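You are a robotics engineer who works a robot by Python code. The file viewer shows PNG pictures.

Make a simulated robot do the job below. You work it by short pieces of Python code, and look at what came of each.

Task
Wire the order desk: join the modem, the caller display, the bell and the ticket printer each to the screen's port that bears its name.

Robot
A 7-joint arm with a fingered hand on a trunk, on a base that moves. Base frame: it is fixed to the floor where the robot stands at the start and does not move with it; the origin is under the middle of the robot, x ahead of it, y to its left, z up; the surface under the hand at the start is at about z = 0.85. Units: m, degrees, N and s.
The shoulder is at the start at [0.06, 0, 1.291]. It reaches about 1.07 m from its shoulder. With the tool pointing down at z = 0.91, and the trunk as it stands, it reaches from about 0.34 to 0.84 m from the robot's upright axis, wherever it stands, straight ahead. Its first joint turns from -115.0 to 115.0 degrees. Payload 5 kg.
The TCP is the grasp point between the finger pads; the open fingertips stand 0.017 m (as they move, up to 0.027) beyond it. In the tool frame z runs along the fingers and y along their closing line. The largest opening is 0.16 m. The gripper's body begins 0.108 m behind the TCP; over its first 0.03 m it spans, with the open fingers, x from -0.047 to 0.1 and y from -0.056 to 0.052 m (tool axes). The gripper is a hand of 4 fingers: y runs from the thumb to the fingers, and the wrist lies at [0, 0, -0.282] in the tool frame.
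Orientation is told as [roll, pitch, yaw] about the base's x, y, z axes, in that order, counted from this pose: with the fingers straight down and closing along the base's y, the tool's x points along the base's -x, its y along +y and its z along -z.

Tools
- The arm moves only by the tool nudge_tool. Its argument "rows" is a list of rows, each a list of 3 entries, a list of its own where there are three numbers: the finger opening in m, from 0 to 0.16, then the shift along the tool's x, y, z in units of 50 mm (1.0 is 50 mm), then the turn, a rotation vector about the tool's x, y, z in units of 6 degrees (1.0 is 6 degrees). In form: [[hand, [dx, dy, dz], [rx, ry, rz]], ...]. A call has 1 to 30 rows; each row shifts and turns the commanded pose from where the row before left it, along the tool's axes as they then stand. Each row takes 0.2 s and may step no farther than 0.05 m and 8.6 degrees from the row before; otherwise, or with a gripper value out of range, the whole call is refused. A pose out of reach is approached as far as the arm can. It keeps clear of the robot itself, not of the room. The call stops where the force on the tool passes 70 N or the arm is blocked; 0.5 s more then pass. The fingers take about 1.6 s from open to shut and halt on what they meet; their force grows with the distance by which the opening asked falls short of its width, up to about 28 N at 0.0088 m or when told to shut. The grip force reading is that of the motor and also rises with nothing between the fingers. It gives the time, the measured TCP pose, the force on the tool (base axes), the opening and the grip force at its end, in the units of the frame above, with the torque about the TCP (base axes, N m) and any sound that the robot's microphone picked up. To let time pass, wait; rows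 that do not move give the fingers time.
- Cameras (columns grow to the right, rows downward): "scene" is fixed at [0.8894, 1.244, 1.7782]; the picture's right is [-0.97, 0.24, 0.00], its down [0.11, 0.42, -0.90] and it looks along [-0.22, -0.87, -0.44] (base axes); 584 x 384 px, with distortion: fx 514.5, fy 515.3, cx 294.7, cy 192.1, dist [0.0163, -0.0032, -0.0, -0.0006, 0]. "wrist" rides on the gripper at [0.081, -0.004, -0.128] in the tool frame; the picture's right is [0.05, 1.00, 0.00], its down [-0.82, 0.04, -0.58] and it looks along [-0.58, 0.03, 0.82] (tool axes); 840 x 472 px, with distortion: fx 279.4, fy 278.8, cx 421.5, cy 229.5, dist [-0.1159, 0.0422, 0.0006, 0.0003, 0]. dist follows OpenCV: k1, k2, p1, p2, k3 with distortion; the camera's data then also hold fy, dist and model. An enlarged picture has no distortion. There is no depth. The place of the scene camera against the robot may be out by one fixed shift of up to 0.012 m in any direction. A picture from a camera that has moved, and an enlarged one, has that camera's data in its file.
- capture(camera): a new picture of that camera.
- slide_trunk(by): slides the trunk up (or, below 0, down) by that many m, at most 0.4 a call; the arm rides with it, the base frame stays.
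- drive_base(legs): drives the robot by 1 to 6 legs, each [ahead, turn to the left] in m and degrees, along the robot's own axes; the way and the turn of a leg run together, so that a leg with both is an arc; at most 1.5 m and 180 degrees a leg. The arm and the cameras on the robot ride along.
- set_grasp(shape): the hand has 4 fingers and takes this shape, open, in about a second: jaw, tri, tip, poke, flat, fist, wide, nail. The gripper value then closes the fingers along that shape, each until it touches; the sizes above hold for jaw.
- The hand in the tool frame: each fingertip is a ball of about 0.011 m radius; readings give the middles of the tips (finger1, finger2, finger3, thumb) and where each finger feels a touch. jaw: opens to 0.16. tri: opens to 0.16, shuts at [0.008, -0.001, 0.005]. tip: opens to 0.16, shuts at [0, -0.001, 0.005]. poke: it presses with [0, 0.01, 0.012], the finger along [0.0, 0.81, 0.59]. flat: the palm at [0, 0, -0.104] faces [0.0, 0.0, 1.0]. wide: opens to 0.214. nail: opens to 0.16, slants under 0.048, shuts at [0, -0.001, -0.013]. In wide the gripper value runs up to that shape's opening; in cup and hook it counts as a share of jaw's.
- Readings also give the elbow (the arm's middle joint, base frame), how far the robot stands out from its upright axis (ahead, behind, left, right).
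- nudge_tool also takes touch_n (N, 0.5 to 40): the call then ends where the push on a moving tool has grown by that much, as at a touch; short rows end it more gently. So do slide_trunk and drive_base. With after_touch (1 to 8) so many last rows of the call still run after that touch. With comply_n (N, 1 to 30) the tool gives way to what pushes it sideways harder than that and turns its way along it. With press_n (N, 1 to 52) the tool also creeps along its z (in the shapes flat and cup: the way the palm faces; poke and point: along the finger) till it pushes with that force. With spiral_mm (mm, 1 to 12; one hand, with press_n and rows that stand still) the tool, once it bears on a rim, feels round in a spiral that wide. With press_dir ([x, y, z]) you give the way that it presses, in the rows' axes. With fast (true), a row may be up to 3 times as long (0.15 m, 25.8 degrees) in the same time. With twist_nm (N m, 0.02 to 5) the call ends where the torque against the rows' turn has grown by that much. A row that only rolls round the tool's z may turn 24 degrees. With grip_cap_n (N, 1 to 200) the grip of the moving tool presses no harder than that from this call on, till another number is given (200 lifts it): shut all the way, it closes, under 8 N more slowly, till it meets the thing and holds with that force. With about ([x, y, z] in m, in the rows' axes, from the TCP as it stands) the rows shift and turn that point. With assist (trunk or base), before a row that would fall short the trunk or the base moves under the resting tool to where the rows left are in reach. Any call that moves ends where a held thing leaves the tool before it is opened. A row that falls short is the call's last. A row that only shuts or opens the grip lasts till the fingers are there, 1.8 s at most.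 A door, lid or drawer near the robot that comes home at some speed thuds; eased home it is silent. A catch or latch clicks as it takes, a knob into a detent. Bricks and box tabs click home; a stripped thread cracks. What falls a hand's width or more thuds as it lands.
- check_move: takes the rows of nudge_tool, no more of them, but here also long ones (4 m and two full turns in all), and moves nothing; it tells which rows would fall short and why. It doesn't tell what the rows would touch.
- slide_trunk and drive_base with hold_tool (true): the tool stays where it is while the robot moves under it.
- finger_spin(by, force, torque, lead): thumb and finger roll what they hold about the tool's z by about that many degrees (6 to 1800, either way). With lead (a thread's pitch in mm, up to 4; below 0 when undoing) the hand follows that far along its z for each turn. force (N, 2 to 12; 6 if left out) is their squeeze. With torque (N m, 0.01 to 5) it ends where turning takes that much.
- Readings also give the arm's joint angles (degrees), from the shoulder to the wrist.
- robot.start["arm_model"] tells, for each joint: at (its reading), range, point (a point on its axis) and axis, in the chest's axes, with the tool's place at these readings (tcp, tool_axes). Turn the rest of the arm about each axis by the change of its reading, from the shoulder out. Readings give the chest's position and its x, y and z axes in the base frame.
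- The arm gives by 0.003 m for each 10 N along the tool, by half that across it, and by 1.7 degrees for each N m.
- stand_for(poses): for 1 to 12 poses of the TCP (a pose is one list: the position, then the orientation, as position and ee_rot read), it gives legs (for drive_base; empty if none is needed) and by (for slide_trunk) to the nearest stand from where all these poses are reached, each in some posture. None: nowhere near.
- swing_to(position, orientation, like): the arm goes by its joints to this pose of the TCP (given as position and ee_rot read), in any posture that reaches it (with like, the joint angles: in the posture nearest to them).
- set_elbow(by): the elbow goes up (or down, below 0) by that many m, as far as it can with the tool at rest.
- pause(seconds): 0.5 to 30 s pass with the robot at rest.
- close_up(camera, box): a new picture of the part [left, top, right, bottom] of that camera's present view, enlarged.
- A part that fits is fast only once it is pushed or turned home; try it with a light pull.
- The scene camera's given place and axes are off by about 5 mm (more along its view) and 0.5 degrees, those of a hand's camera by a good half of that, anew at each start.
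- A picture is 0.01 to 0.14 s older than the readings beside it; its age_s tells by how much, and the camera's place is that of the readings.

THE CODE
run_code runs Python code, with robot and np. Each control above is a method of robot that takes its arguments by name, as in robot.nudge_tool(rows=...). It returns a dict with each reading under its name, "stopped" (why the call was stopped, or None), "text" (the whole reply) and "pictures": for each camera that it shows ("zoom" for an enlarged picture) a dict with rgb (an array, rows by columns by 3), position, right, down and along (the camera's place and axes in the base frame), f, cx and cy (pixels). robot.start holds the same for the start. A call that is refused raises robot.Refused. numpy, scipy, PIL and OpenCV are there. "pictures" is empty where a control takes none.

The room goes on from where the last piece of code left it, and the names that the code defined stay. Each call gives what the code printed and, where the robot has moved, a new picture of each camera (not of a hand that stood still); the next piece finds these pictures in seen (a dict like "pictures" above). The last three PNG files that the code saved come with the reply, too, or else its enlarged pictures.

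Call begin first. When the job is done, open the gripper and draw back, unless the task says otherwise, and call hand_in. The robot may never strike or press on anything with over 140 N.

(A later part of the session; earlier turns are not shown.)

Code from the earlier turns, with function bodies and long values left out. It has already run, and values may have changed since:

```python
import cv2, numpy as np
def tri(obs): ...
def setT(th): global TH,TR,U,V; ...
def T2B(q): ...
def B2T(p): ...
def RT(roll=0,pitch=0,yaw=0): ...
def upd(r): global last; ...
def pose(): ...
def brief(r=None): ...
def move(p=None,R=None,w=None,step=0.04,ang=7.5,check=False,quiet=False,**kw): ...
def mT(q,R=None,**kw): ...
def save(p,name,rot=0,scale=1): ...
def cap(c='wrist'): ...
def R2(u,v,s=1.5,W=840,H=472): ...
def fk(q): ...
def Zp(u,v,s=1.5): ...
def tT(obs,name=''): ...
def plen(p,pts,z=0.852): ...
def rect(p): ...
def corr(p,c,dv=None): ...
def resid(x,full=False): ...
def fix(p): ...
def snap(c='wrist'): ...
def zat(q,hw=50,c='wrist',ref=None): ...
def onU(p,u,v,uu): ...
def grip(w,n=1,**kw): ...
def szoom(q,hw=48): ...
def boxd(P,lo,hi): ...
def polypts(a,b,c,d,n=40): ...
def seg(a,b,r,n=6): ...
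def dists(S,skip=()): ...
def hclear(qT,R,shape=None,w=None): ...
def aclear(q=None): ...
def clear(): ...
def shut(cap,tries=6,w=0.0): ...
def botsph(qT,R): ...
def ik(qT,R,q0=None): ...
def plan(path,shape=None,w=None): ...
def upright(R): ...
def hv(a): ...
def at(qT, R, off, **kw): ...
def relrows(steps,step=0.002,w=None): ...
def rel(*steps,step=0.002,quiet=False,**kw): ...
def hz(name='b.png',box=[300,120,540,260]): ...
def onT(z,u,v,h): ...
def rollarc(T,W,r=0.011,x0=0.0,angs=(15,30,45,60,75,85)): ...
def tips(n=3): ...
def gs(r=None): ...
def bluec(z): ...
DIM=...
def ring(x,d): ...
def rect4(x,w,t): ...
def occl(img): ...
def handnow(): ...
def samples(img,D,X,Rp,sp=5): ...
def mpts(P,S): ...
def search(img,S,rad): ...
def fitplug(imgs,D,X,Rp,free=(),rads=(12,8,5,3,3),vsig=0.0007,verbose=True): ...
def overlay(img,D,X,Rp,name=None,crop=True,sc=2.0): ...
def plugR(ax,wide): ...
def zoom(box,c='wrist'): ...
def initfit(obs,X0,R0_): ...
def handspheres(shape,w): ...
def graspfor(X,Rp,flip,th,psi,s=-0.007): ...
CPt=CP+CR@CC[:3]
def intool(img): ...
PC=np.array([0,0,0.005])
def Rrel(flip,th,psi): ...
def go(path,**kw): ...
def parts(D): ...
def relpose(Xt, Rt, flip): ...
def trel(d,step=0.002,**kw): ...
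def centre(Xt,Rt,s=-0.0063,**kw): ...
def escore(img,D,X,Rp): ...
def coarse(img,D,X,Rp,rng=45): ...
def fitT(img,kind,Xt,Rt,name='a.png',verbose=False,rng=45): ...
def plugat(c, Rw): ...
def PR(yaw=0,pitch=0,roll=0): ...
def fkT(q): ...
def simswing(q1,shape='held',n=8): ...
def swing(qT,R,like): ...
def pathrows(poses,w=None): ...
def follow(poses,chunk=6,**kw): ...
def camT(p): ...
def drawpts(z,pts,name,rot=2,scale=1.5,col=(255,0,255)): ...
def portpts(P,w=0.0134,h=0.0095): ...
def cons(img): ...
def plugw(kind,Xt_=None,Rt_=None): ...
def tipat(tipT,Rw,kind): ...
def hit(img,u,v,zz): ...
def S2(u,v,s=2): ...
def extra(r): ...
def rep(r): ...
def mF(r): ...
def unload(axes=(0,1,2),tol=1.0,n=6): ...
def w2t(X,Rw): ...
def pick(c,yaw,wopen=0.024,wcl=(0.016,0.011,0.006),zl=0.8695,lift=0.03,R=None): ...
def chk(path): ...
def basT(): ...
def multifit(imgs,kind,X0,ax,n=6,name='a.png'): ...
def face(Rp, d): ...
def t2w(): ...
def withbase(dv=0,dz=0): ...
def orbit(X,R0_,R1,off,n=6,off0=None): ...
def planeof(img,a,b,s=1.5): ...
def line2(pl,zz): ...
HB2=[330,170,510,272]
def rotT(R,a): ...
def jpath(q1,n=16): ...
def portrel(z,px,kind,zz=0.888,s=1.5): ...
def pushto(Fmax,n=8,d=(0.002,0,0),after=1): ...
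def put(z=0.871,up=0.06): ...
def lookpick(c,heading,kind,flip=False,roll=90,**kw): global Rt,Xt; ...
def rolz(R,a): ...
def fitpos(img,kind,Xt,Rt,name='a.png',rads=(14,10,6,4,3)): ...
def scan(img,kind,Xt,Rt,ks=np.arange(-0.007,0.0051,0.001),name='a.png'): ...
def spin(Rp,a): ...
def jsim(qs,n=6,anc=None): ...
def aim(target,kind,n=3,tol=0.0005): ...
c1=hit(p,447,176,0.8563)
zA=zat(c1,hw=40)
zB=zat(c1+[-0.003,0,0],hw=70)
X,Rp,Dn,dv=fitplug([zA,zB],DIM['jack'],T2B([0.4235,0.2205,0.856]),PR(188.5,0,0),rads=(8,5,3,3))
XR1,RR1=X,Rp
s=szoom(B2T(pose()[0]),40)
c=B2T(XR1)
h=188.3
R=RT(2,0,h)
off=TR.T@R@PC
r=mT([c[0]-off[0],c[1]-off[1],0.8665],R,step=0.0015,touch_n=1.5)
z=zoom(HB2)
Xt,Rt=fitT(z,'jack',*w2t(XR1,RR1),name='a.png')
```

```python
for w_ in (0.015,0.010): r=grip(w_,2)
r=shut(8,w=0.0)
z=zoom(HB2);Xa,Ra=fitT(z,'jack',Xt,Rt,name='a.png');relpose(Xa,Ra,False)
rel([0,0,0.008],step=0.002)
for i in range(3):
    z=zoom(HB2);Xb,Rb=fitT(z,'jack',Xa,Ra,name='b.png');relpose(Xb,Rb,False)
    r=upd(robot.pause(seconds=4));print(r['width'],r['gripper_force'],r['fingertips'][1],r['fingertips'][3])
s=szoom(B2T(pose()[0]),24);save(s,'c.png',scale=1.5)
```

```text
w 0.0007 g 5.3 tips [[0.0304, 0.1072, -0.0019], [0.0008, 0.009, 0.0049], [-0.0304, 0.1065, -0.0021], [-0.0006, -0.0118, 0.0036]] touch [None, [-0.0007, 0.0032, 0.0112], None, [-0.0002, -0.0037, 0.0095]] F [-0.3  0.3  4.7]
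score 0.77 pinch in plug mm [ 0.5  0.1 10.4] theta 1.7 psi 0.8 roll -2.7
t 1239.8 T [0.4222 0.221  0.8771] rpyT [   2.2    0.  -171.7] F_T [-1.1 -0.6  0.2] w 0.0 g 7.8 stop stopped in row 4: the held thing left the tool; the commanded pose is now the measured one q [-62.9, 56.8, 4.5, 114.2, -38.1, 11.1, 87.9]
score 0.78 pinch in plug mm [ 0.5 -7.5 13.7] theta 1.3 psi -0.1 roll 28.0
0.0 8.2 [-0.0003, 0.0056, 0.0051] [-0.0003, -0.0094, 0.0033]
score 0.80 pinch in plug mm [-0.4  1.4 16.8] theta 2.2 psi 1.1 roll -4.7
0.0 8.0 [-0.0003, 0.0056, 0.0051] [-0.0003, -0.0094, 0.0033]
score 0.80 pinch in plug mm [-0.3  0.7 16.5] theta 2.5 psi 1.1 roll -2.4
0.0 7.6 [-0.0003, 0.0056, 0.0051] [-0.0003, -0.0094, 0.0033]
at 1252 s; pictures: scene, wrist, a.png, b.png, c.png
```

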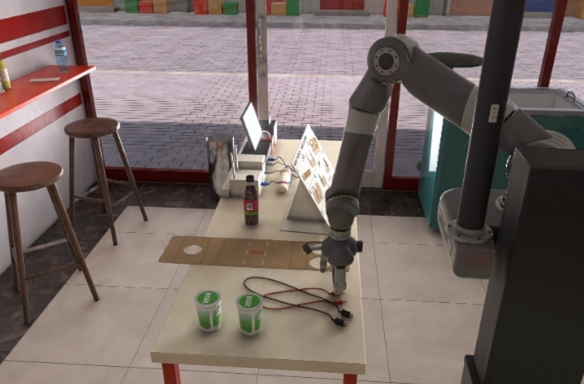

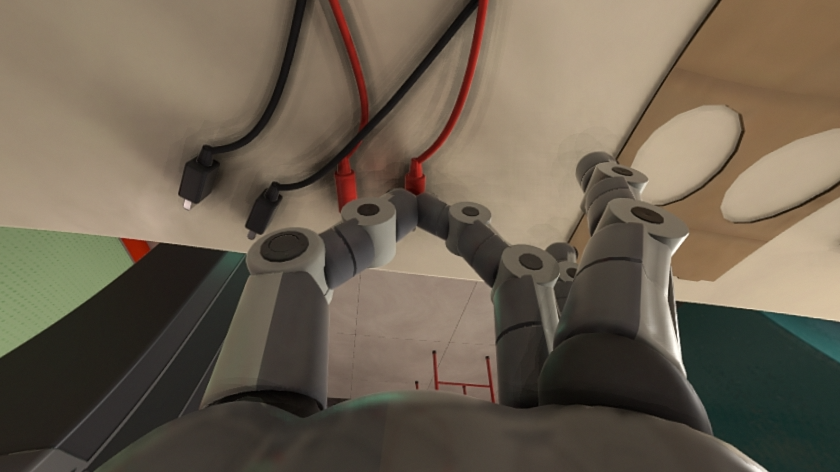

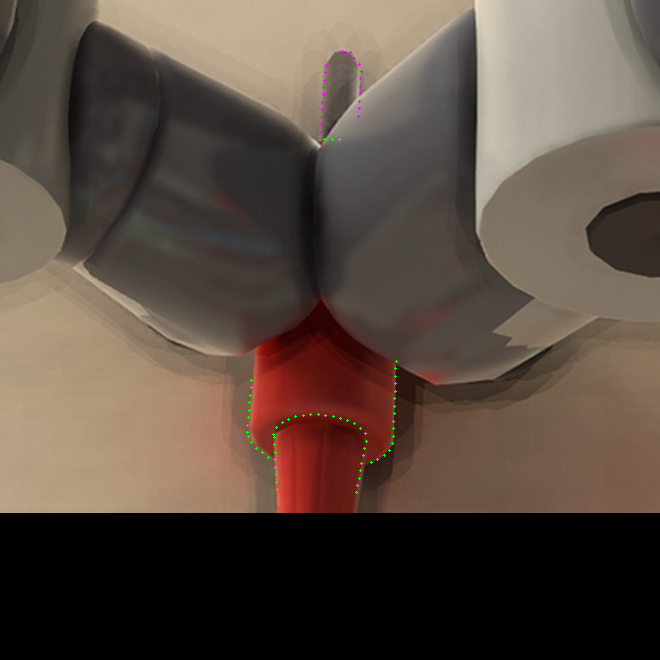

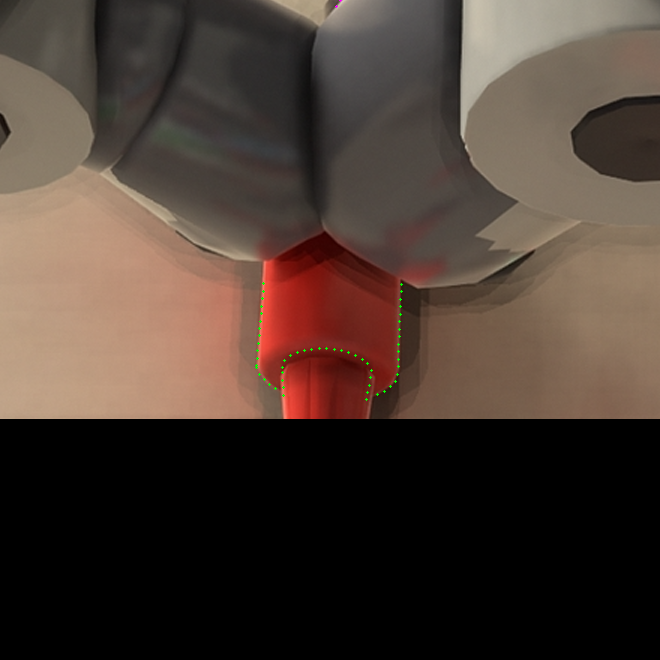

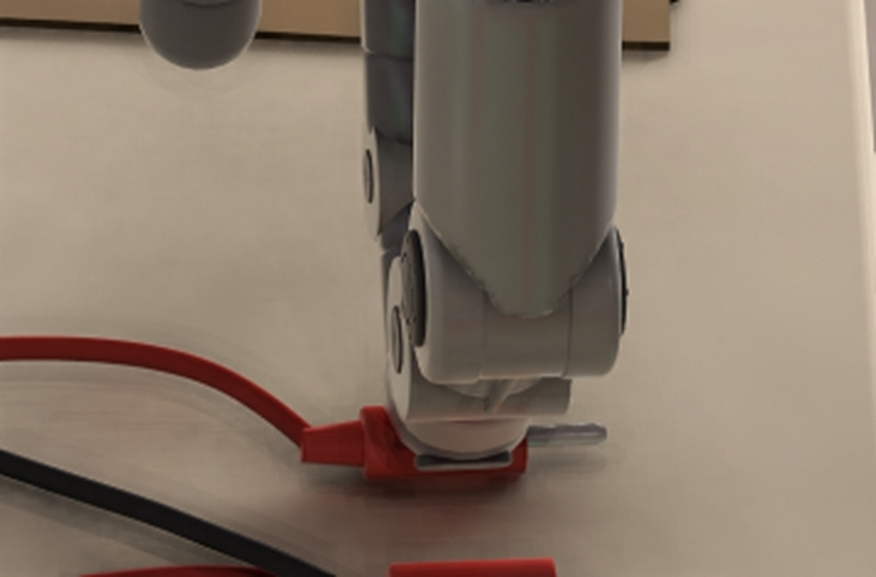

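```python
r=grip(0.014,3,grip_cap_n=200)
R=RT(2,0,188.3)
r=mT([0.4235,0.2205,0.870],R,step=0.0015,touch_n=1.5)
r=grip(0.005,3);brief(r)
ok=go([([0.416,0.200,0.8702],RT(2,0,170)),([0.408,0.188,0.8702],RT(2,0,145)),([0.402,0.183,0.8702],RT(2,0,120))],step=0.003,ang=3)
r=grip(0.02,3);rel([0,0,0.05],step=0.008)
z=zat([0.402,0.183,0.856],hw=75);save(z,'a.png',rot=2,scale=1.2)
```

```text
t 1254.6 T [0.4224 0.2211 0.869 ] rpyT [   2.2    0.  -171.7] F_T [ 0.3 -0.4  0.3] w 0.0139 g 0.0 stop None q [-63.2, 57.8, 4.2, 113.4, -38.0, 10.7, 88.0]
t 1256.1 T [0.423  0.2208 0.8709] rpyT [   2.2    0.  -171.7] F_T [0.  0.3 2.8] w 0.0063 g 4.9 stop None q [-63.2, 57.7, 4.2, 113.5, -38.0, 10.8, 88.0]
    touch: [-, [-0.0002, 0.0016, 0.0095], -, [-0.0006, -0.0052, 0.0101]]
t 1257.8 T [0.4196 0.2104 0.8736] rpyT [  1.7   0.1 178.2] F_T [-0.7  0.5  2.8] w 0.0042 g 0.1 stop stopped in row 6: the held thing left the tool; the commanded pose is now the measured one q [-61.6, 57.5, 4.3, 113.0, -33.3, 11.6, 91.8]
    touch: [-, -, -, [0.0016, -0.0076, 0.012]]
hand {'table': 0.0036, 'cups': 0.1446, 'sign': 0.2026, 'bottle': 0.3357} arm {'table': 0.2407, 'cups': 0.2454, 'sign': 0.3243, 'bottle': 0.4111} [0.316 0.246 1.536]
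HALT
t 1260.7 T [0.4207 0.2099 0.9209] rpyT [  1.8   0.2 178.1] F_T [ 0.   0.6 -0.9] w 0.0191 g 0.1 stop None q [-59.6, 50.7, 6.6, 116.4, -33.0, 16.0, 88.8]
at 1261 s; pictures: scene, wrist, a.png
```

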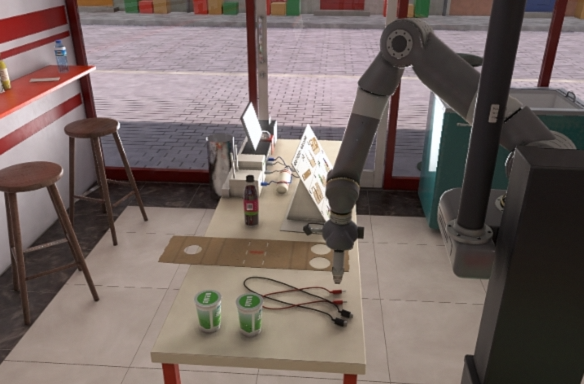

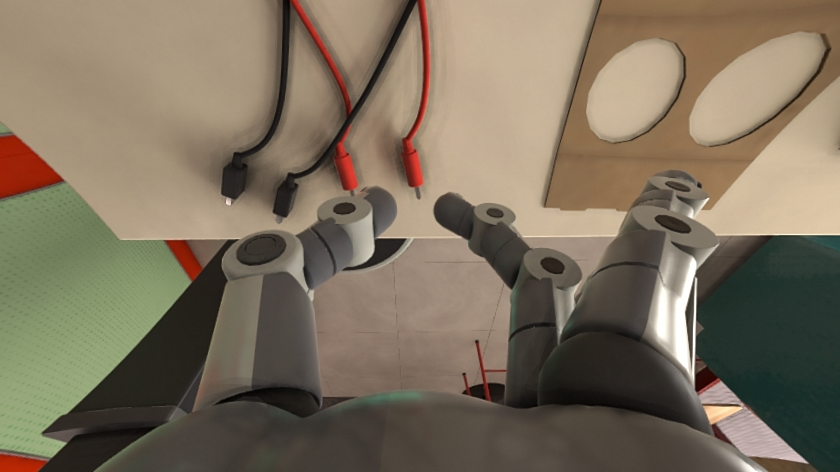

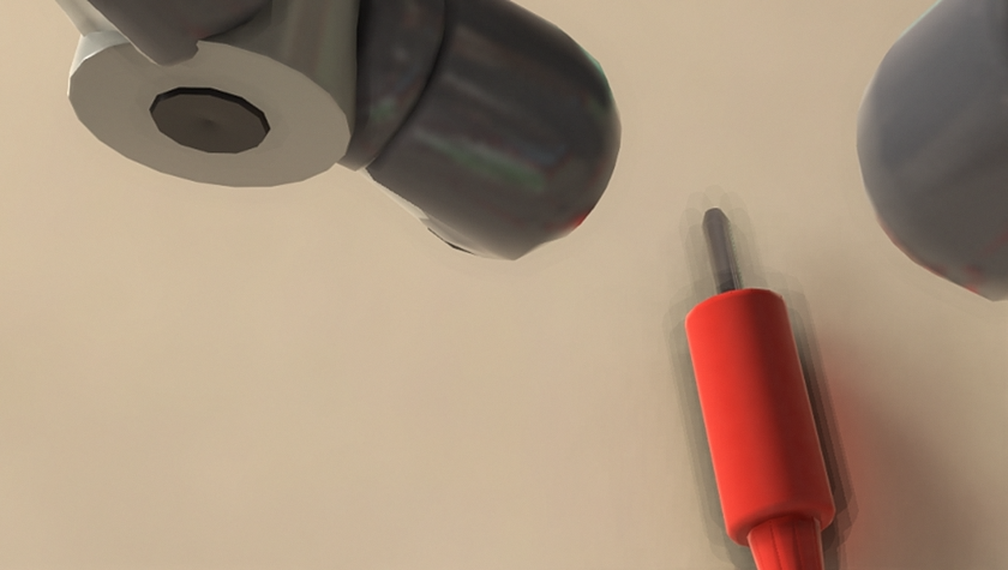

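```python
def findjack(c,heading,hw=70,name='a.png'):
    z=zat([c[0],c[1],0.856],hw=hw);best=None
    for dh in (0,-25,25):
        Xa,Ra=fitT(z,'jack',*w2t(T2B([c[0],c[1],0.856]),PR(heading+dh,0,0)),name=None,rng=120)
        s=escore(intool(z),DIM['jack'],Xa,Ra)
        if best is None or s>best[0]: best=(s,Xa,Ra)
    s,Xa,Ra=best;overlay(intool(z),DIM['jack'],Xa,Ra,name,sc=1.2)
    p,R=pose();X=p+R@Xa;Rp=R@Ra;o=p+R@CPt;X=o+(X-o)*(0.8563-o[2])/(X[2]-o[2])
    h=np.degrees(np.arctan2(*B2T(Rp[:,0])[1::-1]))%360;print('jack',B2T(X).round(4),'h %.1f'%h,'s %.2f'%s)
    return B2T(X),h
c,h=findjack([0.423,0.215],190)
ax=np.array([np.cos(np.radians(h)),np.sin(np.radians(h)),0]);g=c-ax*0.008
mT([g[0],g[1],0.885],RT(2,0,h-10),w=0.017,step=0.008,quiet=True)
r=mT([g[0],g[1],0.8705],RT(2,0,h-10),step=0.002,touch_n=1.5)
ok=go([([g[0]-0.002,g[1]-0.014,0.8705],RT(2,0,h-30)),([g[0]-0.008,g[1]-0.028,0.8705],RT(2,0,h-55))],step=0.002,ang=3)
z=zoom(HB2);save(z,'b.png',rot=2,scale=1.2)
```

```text
score 0.73 score 0.19 score 0.19 jack [0.4207 0.2112 0.8563] h 191.5 s 0.73
t 1264.6 T [0.4282 0.214  0.87  ] rpyT [   1.8    0.  -178.7] F_T [0.1 0.3 0.6] w 0.0168 g 0.1 stop stopped in row 8: the force on the tool changed by as much as was asked; the commanded pose now lies on the row's line, as far along as the tool got q [-62.6, 58.2, 4.2, 111.7, -33.3, 12.3, 89.0]
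    touch: [-, -, -, [0.0002, -0.0237, 0.0192]]
t 1266.6 T [0.4267 0.1973 0.8711] rpyT [  2.6   0.  161.5] F_T [-0.2 -0.4 -0.1] w 0.0168 g 0.0 stop None q [-63.3, 58.4, 1.9, 110.4, -24.2, 13.3, 98.8]
hand {'table': 0.0005, 'cups': 0.1584, 'sign': 0.1899, 'bottle': 0.3491} arm {'table': 0.2377, 'cups': 0.2385, 'sign': 0.3106, 'bottle': 0.3963} [0.322 0.251 1.53 ]
t 1268.7 T [0.4198 0.1856 0.8709] rpyT [  1.9   0.1 136.7] F_T [-0.1  0.1  0.7] w 0.0168 g 0.1 stop None q [-62.8, 58.4, 0.1, 110.0, -12.7, 14.0, 110.5]
    touch: [-, -, -, [0.0033, -0.012, 0.0108]]
hand {'table': 0.0006, 'cups': 0.1787, 'sign': 0.208, 'bottle': 0.327} arm {'table': 0.2383, 'cups': 0.2476, 'sign': 0.2979, 'bottle': 0.3874} [0.321 0.248 1.53 ]
at 1269 s; pictures: scene, wrist, a.png, b.png
```

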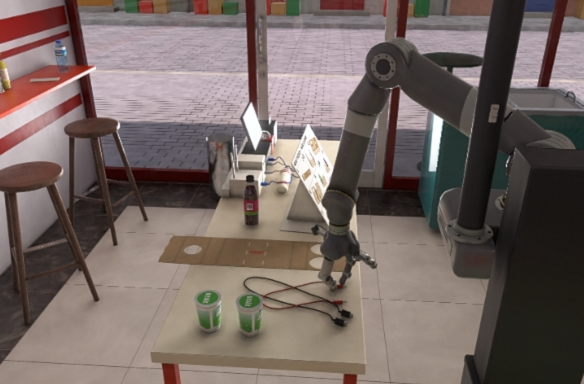

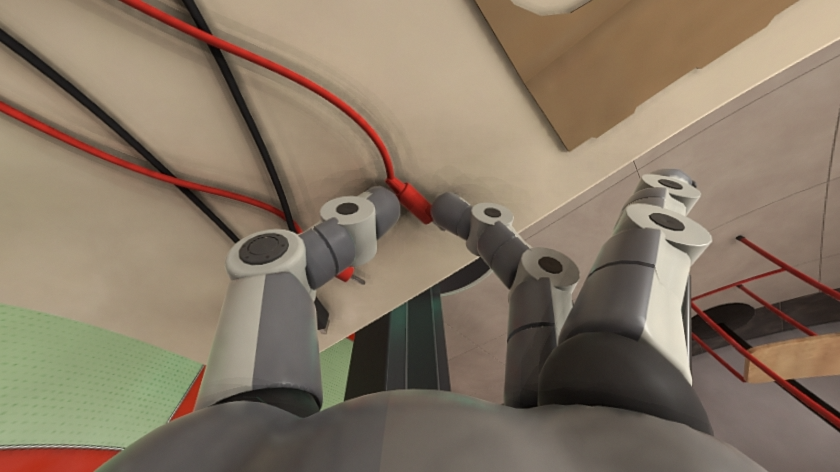

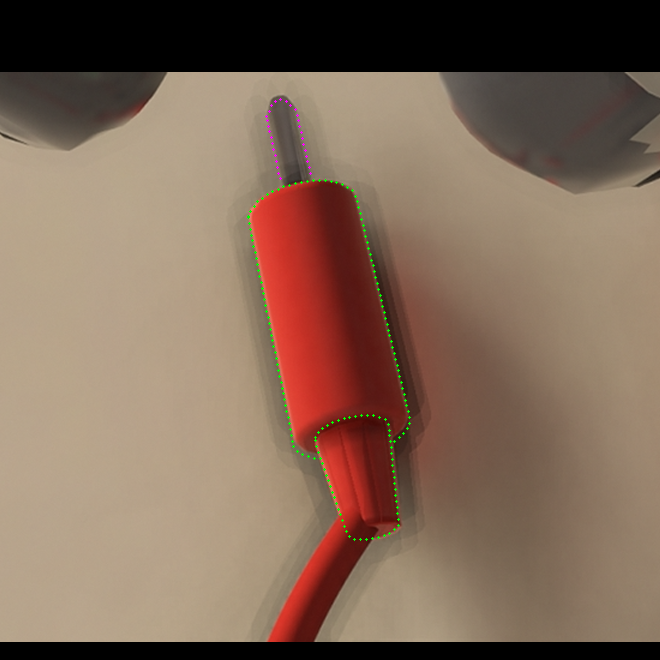

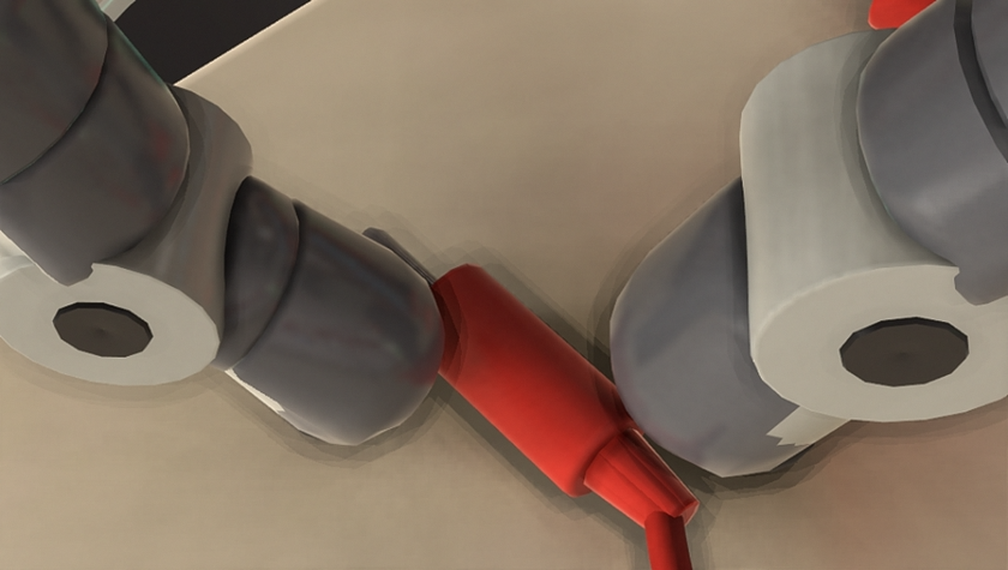

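```python
r=grip(0.012,3)
ok=go([([0.410,0.180,0.8705],RT(2,0,120)),([0.402,0.178,0.8705],RT(2,0,100))],step=0.002,ang=3)
z=zoom(HB2);save(z,'b.png',rot=2,scale=1.0)
r=grip(0.024,3);rel([0,0,0.05],step=0.008)
r=upd(robot.set_grasp(shape='nail'));r=grip(0.022,3);print(r['fingertips'])
r=shut(5);r=shut(12);r=grip(0.03,4,grip_cap_n=200);print(r['fingertips'])
z=zat([0.405,0.18,0.856],hw=85);save(z,'a.png',rot=2,scale=1.0)
```

```text
t 1271.5 T [0.4105 0.1808 0.8702] rpyT [  1.6  -0.2 119.6] F_T [0.6 0.5 2.4] w 0.0094 g 0.3 stop None q [-62.7, 58.4, -1.2, 110.3, -4.5, 14.3, 118.6]
    touch: [-, -, -, [0.0056, -0.0104, 0.0101]]
hand {'table': 0.0001, 'cups': 0.1852, 'sign': 0.2209, 'bottle': 0.3276} arm {'table': 0.2378, 'cups': 0.2549, 'sign': 0.2932, 'bottle': 0.3857} [0.32  0.246 1.531]
t 1273.3 T [0.3998 0.1787 0.869 ] rpyT [  2.   -0.1 100.3] F_T [-0.1 -0.1  0.9] w 0.0095 g 0.5 stop None q [-64.0, 58.3, -3.6, 111.0, 4.9, 14.4, 128.6]
    touch: [-, [-0.0028, 0.0066, 0.0125], -, [0.0042, -0.01, 0.0111]]
hand {'table': -0.0012, 'cups': 0.1974, 'sign': 0.2158, 'bottle': 0.3444} arm {'table': 0.2378, 'cups': 0.2614, 'sign': 0.2921, 'bottle': 0.387} [0.323 0.252 1.531]
t 1276.8 T [0.402  0.1777 0.9199] rpyT [  2.1   0.  100.2] F_T [0.6 1.1 0.9] w 0.0246 g 0.1 stop None q [-64.4, 51.5, -4.2, 114.3, 2.6, 18.5, 128.6]
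[[0.0301, 0.1249, -0.0152], [0.0004, 0.0214, -0.0113], [-0.0299, 0.1223, -0.0122], [-0.0004, -0.024, -0.0143]]
w 0.0002 g 4.9 tips [[0.03, 0.1, 0.0016], [0.0012, 0.0057, -0.0117], [-0.0294, 0.0997, 0.0023], [-0.0002, -0.0137, -0.014]] touch None F [1.1 0.1 0.6]
w 0.0002 g 11.7 tips [[0.0306, 0.0956, 0.0048], [0.0012, 0.0057, -0.0117], [-0.0295, 0.0951, 0.0042], [0.0, -0.0124, -0.0138]] touch None F [ 0.6 -0.2  1. ]
[[0.0303, 0.1251, -0.015], [-0.0002, 0.0245, -0.0106], [-0.03, 0.1252, -0.0146], [0.0006, -0.0277, -0.0142]]
at 1288 s; pictures: scene, wrist, b.png, a.png
```

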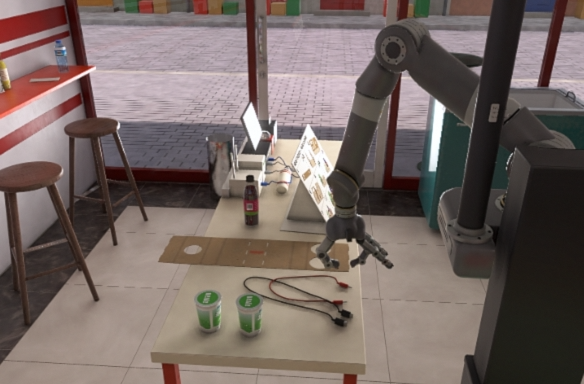

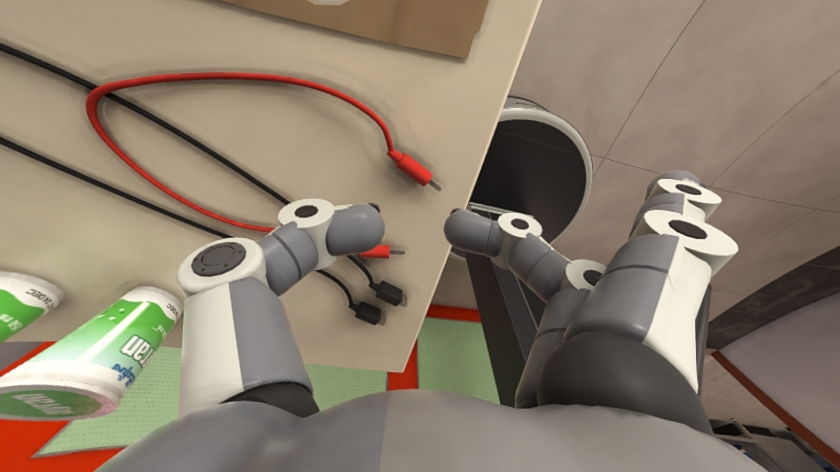

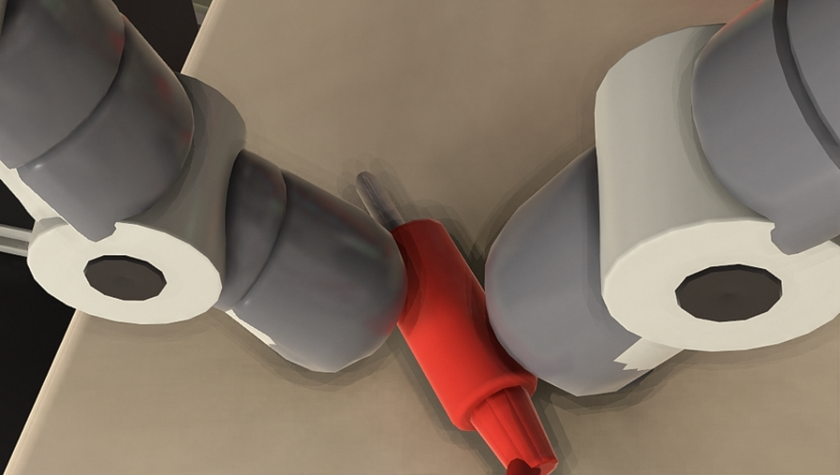

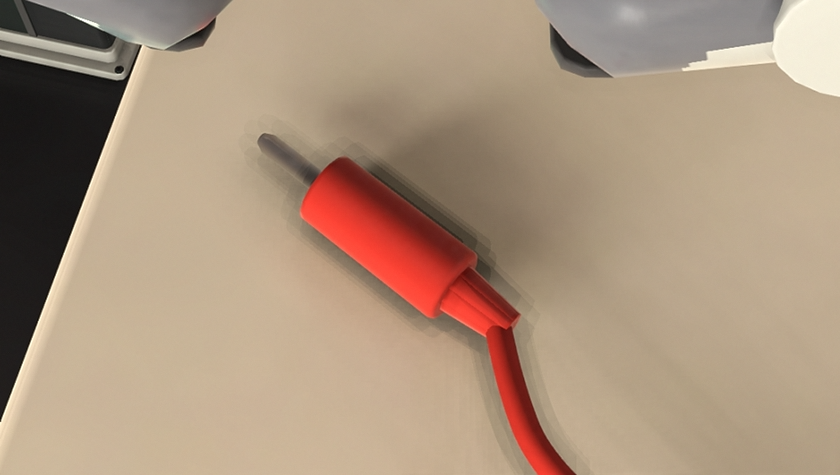

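```python
c,h=findjack([0.405,0.174],150)
R=RT(0,0,h-17);PCn=np.array([0.0005,-0.0015,-0.013]);off=TR.T@R@PCn
mT([c[0]-off[0],c[1]-off[1],0.868],R,w=0.024,step=0.008,quiet=True)
r=mT([c[0]-off[0],c[1]-off[1],0.844],R,step=0.0015,touch_n=2.5)
z=zoom([320,170,520,283]);save(z,'b.png',rot=2,scale=1.2)
s=szoom(c,24);save(s,'c.png',scale=1.5)
```

```text
score 0.78 score 0.21 score 0.20 jack [0.4015 0.179  0.8563] h 152.8 s 0.78
t 1293.2 T [0.3992 0.1794 0.8485] rpyT [  0.1   0.  135.7] F_T [-0.9  0.5  0.8] w 0.0246 g 0.0 stop stopped in row 16: the force on the tool changed by as much as was asked; the commanded pose now lies on the row's line, as far along as the tool got q [-59.0, 61.1, 1.1, 110.7, -9.9, 9.6, 107.8]
    touch: [-, [-0.0004, 0.0183, -0.0013], -, [-0.0003, -0.0257, -0.001]]
at 1293 s; pictures: scene, wrist, a.png, b.png, c.png
```

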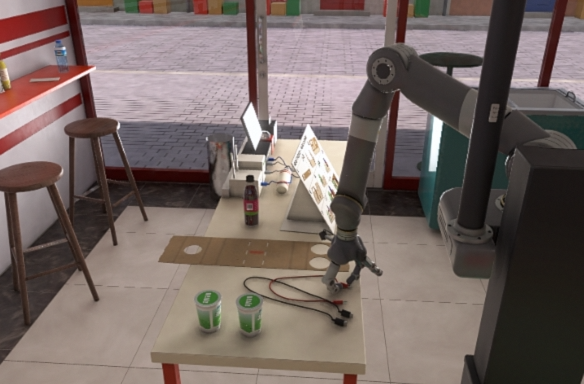

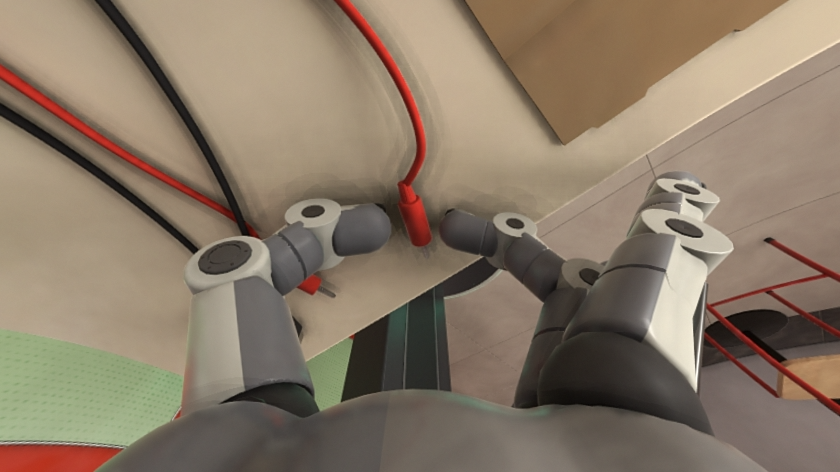

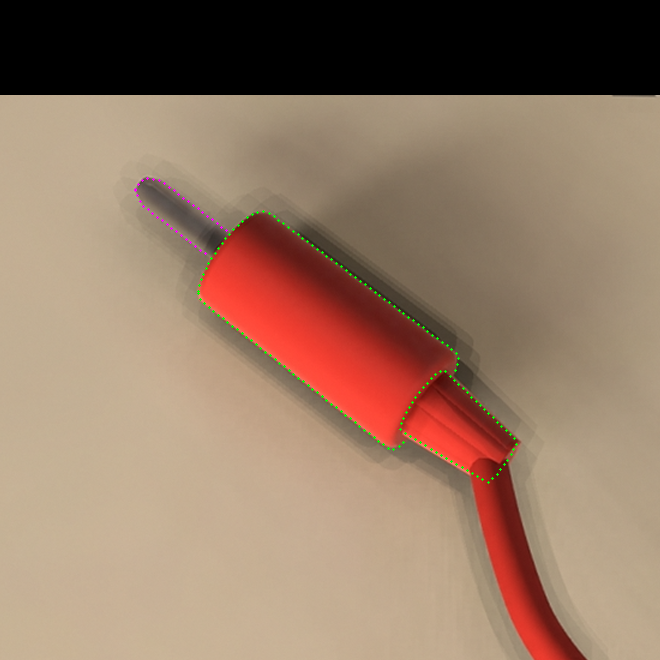

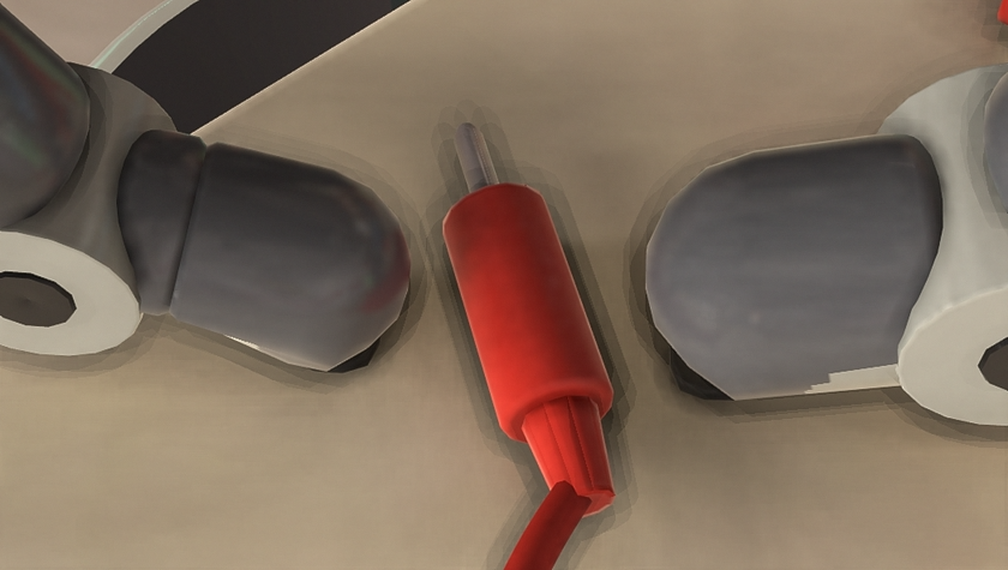

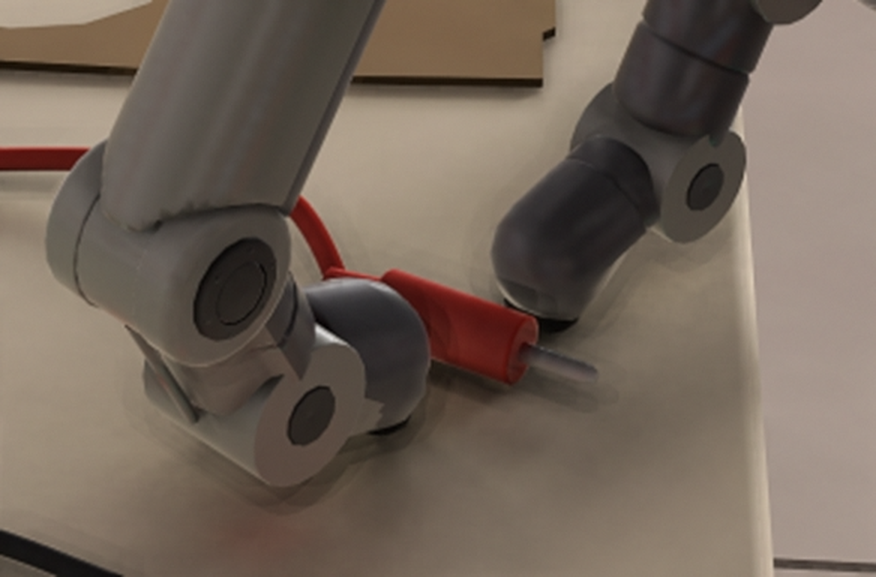

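```python
r=grip(0.024,3,press_n=3);brief(r)
r=grip(0.0,8,press_n=3,grip_cap_n=5);brief(r)
for i in range(3):
    if r['gripper_force']>4: break
    r=grip(0.0,5,press_n=3);brief(r)
z=zoom([320,170,520,283]);save(z,'a.png',rot=2,scale=1.2)
r=rel([0,0,0.008],[0,0,0.008],step=0.008)
z=zoom([320,170,520,283]);save(z,'b.png',rot=2,scale=1.2)
s=szoom(c,24);save(s,'c.png',scale=1.5)
```

```text
t 1294.2 T [0.3993 0.1792 0.8488] rpyT [  0.1   0.  135.7] F_T [-0.7 -0.3  4.1] w 0.0235 g 0.1 stop None q [-58.9, 61.1, 1.2, 110.6, -9.9, 9.6, 107.7]
    touch: [-, [-0.0007, 0.0166, -0.001], -, [0.0004, -0.0252, -0.0011]]
t 1296.2 T [0.3993 0.1773 0.8467] rpyT [  0.4   0.1 135.1] F_T [-1.5 -0.1  3.1] w 0.0068 g 5.2 stop None q [-59.3, 61.1, 0.7, 110.7, -9.7, 9.6, 108.2]
    touch: [[0.0359, 0.1052, -0.0017], [-0.0016, 0.0035, -0.0101], -, [0.002, -0.0092, -0.0091]]
t 1297.7 T [0.3998 0.1785 0.8631] rpyT [ -0.2   0.2 135.6] F_T [-0.5  0.2  0.3] w 0.0064 g 5.3 stop None q [-58.5, 59.0, 1.3, 112.1, -9.9, 10.3, 107.0]
    touch: [-, [-0.0013, 0.0041, -0.0098], -, [0.0014, -0.0083, -0.0104]]
at 1298 s; pictures: scene, wrist, a.png, b.png, c.png
```

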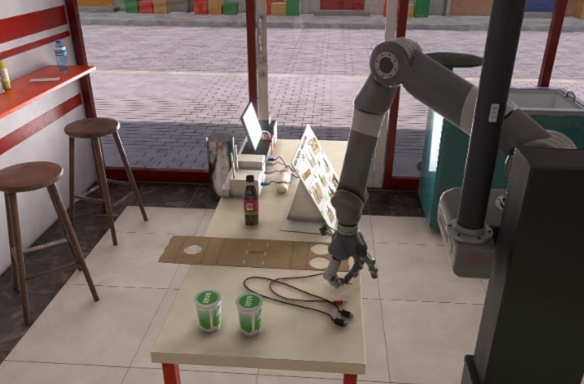

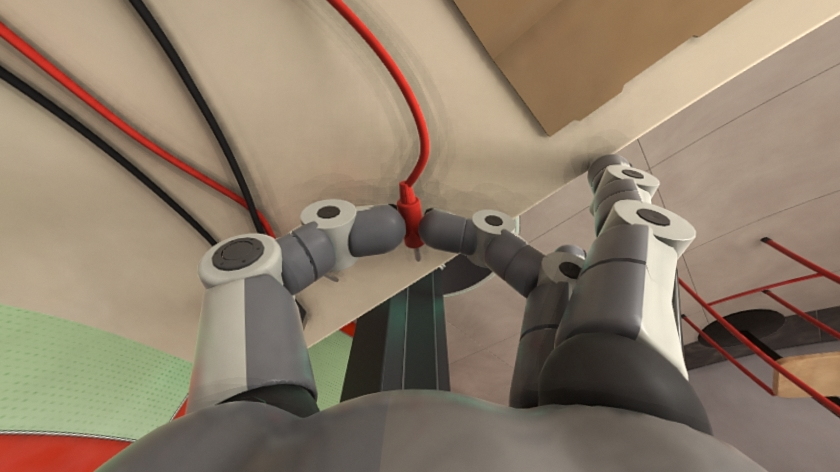

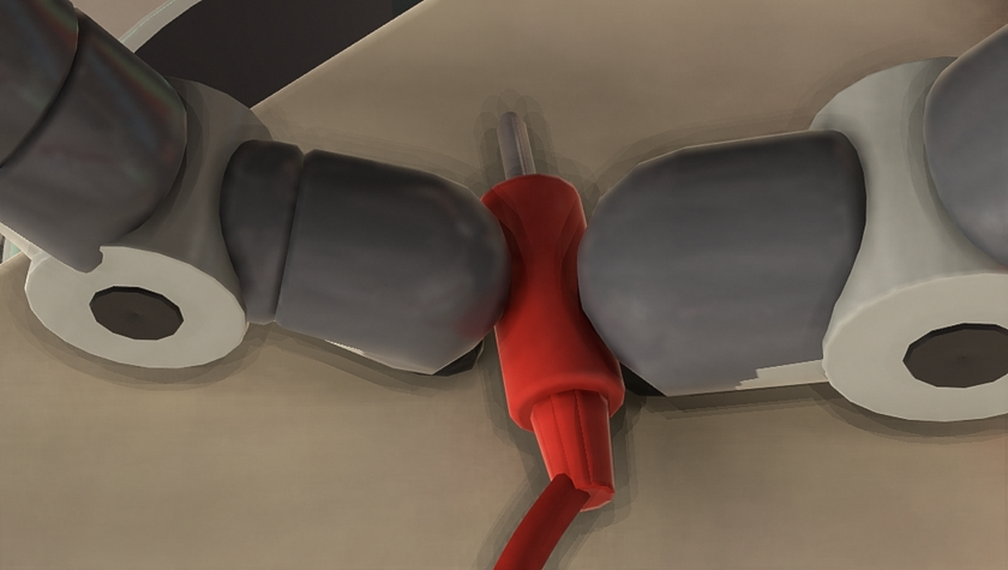

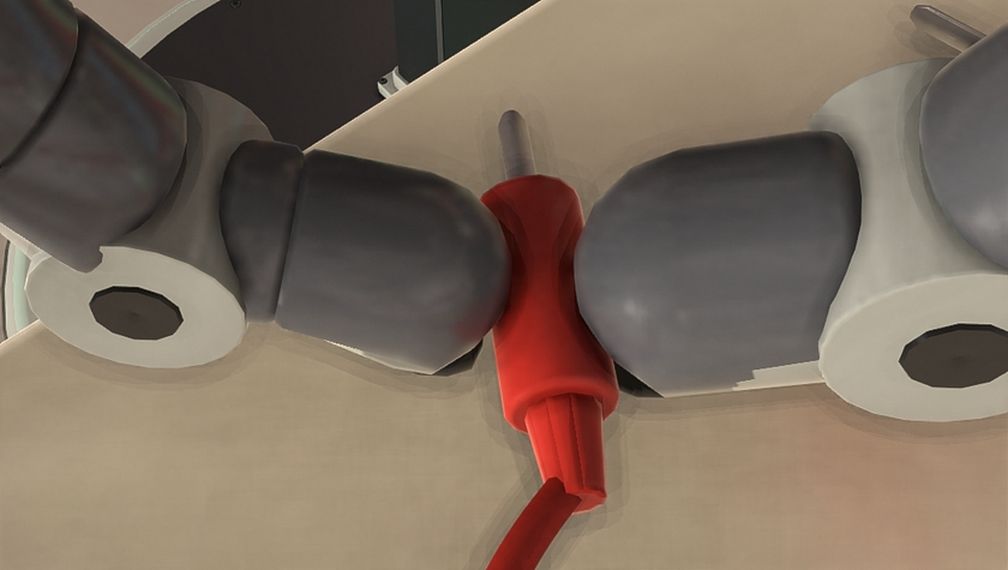

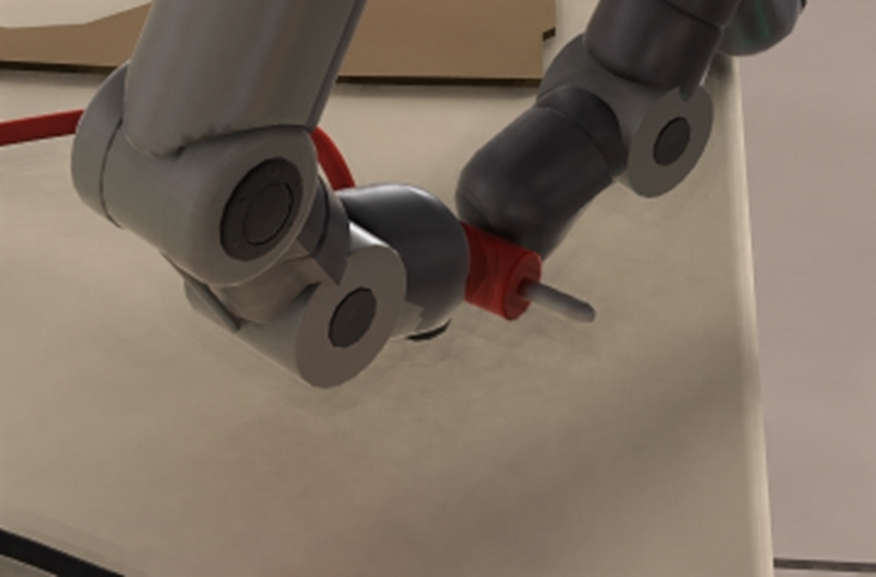

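```python
NB=[320,170,520,283]
def chkhold(n=3,dt=4):
    for i in range(n):
        r=upd(robot.pause(seconds=dt));print(r['width'],r['gripper_force'],r['touch'][1],r['touch'][3])
chkhold()
z=zoom(NB);save(z,'b.png',rot=2,scale=1.2)
```

```text
0.0064 4.5 [-0.0017, 0.004, -0.0101] [0.0016, -0.0085, -0.0094]
0.0064 5.2 [-0.0021, 0.0043, -0.0096] [0.0016, -0.0081, -0.0098]
0.0064 4.9 [-0.0022, 0.0039, -0.0096] [0.0018, -0.0078, -0.0095]
at 1310 s; pictures: scene, wrist, b.png
```

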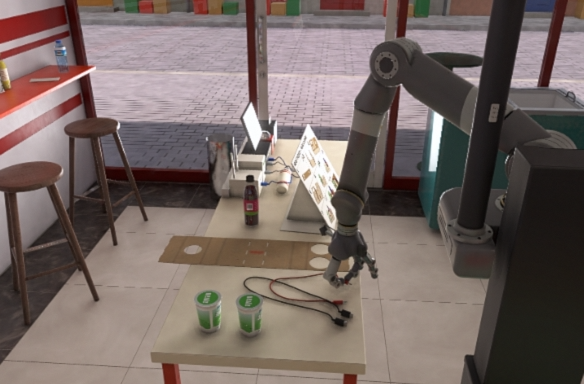

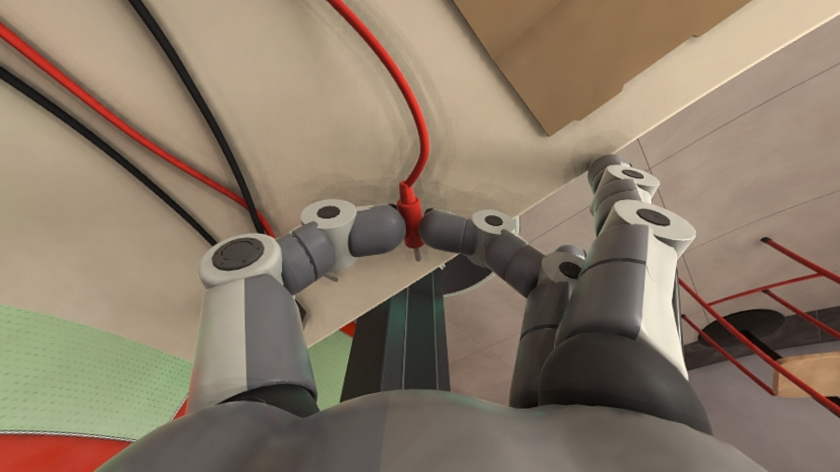

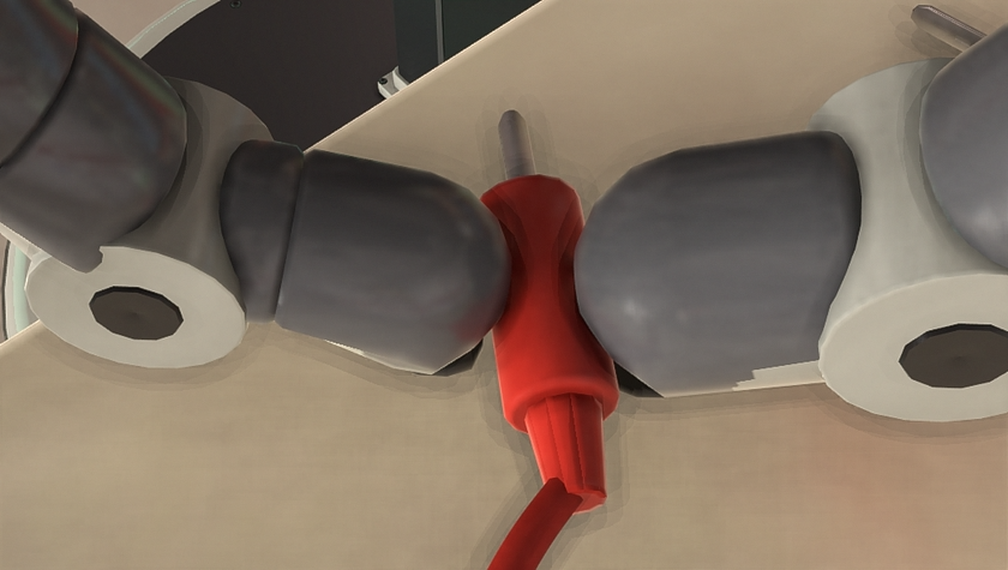

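```python
ok=go([([0.42,0.18,0.93],RT(0,0,140)),([0.50,0.20,1.05],RT(0,0,160)),([0.57,0.22,1.17],RT(0,0,170))],step=0.012,ang=4)
s=szoom([0.55,0.25,0.93],110);save(s,'a.png',scale=1.5)
```

```text
t 1311.3 T [0.4191 0.1782 0.9299] rpyT [  0.4   0.1 140.1] F_T [-0.8  0.3  0.6] w 0.0064 g 4.8 stop None q [-59.4, 50.2, 2.2, 113.7, -12.3, 18.9, 102.1]
    touch: [-, [-0.002, 0.0037, -0.0103], -, [0.0023, -0.0068, -0.0103]]
hand {'table': 0.0603, 'cups': 0.1893, 'sign': 0.2092, 'bottle': 0.3232} arm {'cups': 0.2925, 'table': 0.2967, 'sign': 0.3051, 'bottle': 0.3999} [0.288 0.246 1.578]
t 1313.7 T [0.4644 0.1924 0.9978] rpyT [  0.    0.  151.2] F_T [ 0.7 -0.8  0.9] w 0.0 g 5.4 stop stopped in row 9: the held thing left the tool; the commanded pose is now the measured one q [-59.0, 43.6, 7.0, 110.5, -18.6, 30.7, 93.8]
    heard: thud
hand {'table': 0.1283, 'cups': 0.1749, 'sign': 0.2052, 'bottle': 0.3283} arm {'cups': 0.3182, 'sign': 0.3203, 'table': 0.365, 'bottle': 0.4119} [0.266 0.26  1.614]
HALT
at 1314 s; pictures: scene, wrist, a.png
```

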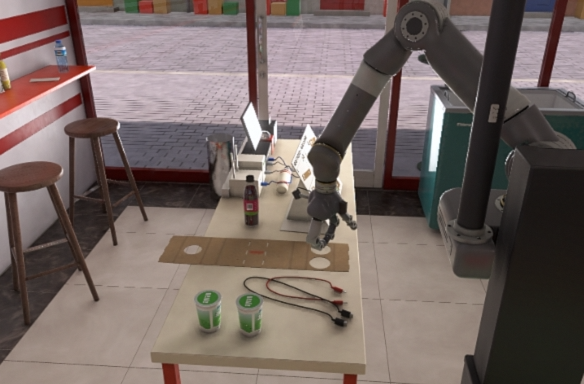

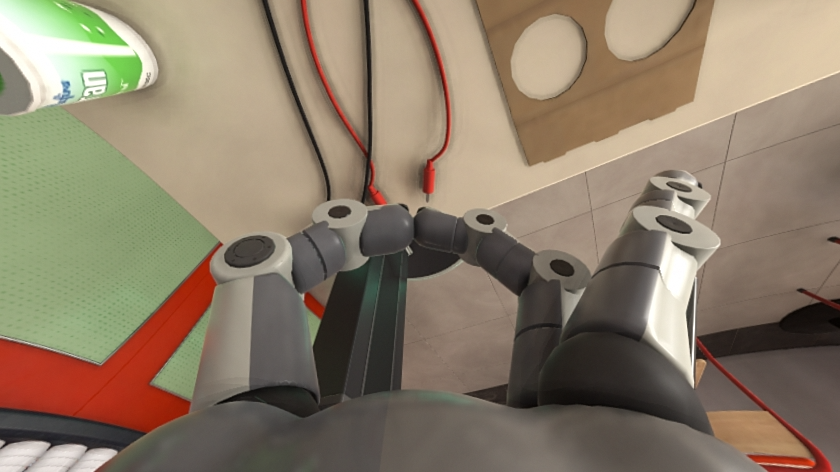

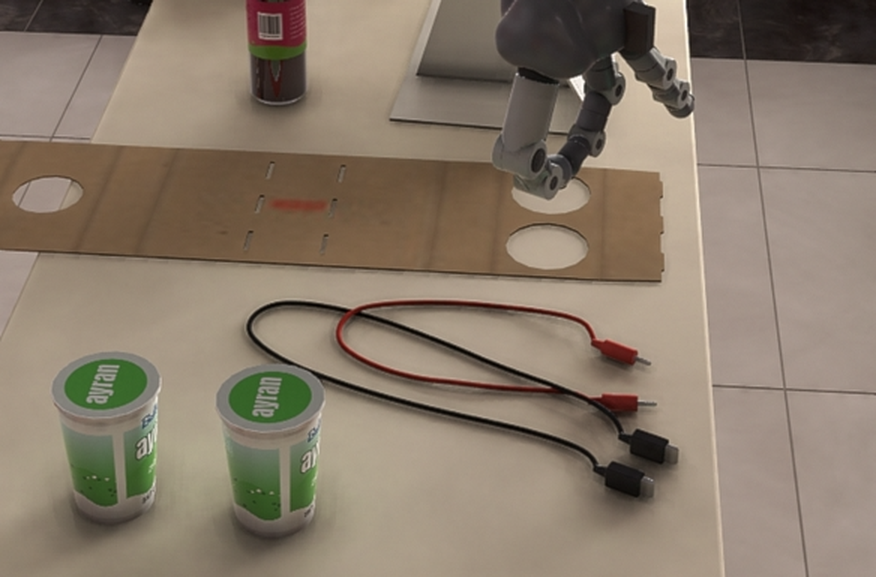

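```python
r=grip(0.024,3,grip_cap_n=200)
ok=go([([0.42,0.19,0.915],RT(0,0,145))],step=0.015)
p=snap();save(p,'b.png',scale=1.2)
c,h=findjack([0.42,0.19],155)
```

```text
t 1317.1 T [0.42   0.1891 0.9148] rpyT [  0.    0.  144.9] F_T [ 0.8 -0.3 -0.3] w 0.0238 g 0.0 stop None q [-59.3, 52.0, 3.2, 113.7, -14.0, 16.9, 100.5]
hand {'table': 0.0453, 'cups': 0.1833, 'sign': 0.2069, 'bottle': 0.3324} arm {'cups': 0.2813, 'table': 0.2826, 'sign': 0.3074, 'bottle': 0.4003} [0.294 0.241 1.568]
score 0.80 score 0.18 score 0.13 jack [0.4184 0.2027 0.8563] h 152.0 s 0.80
at 1317 s; pictures: scene, wrist, b.png, a.png
```

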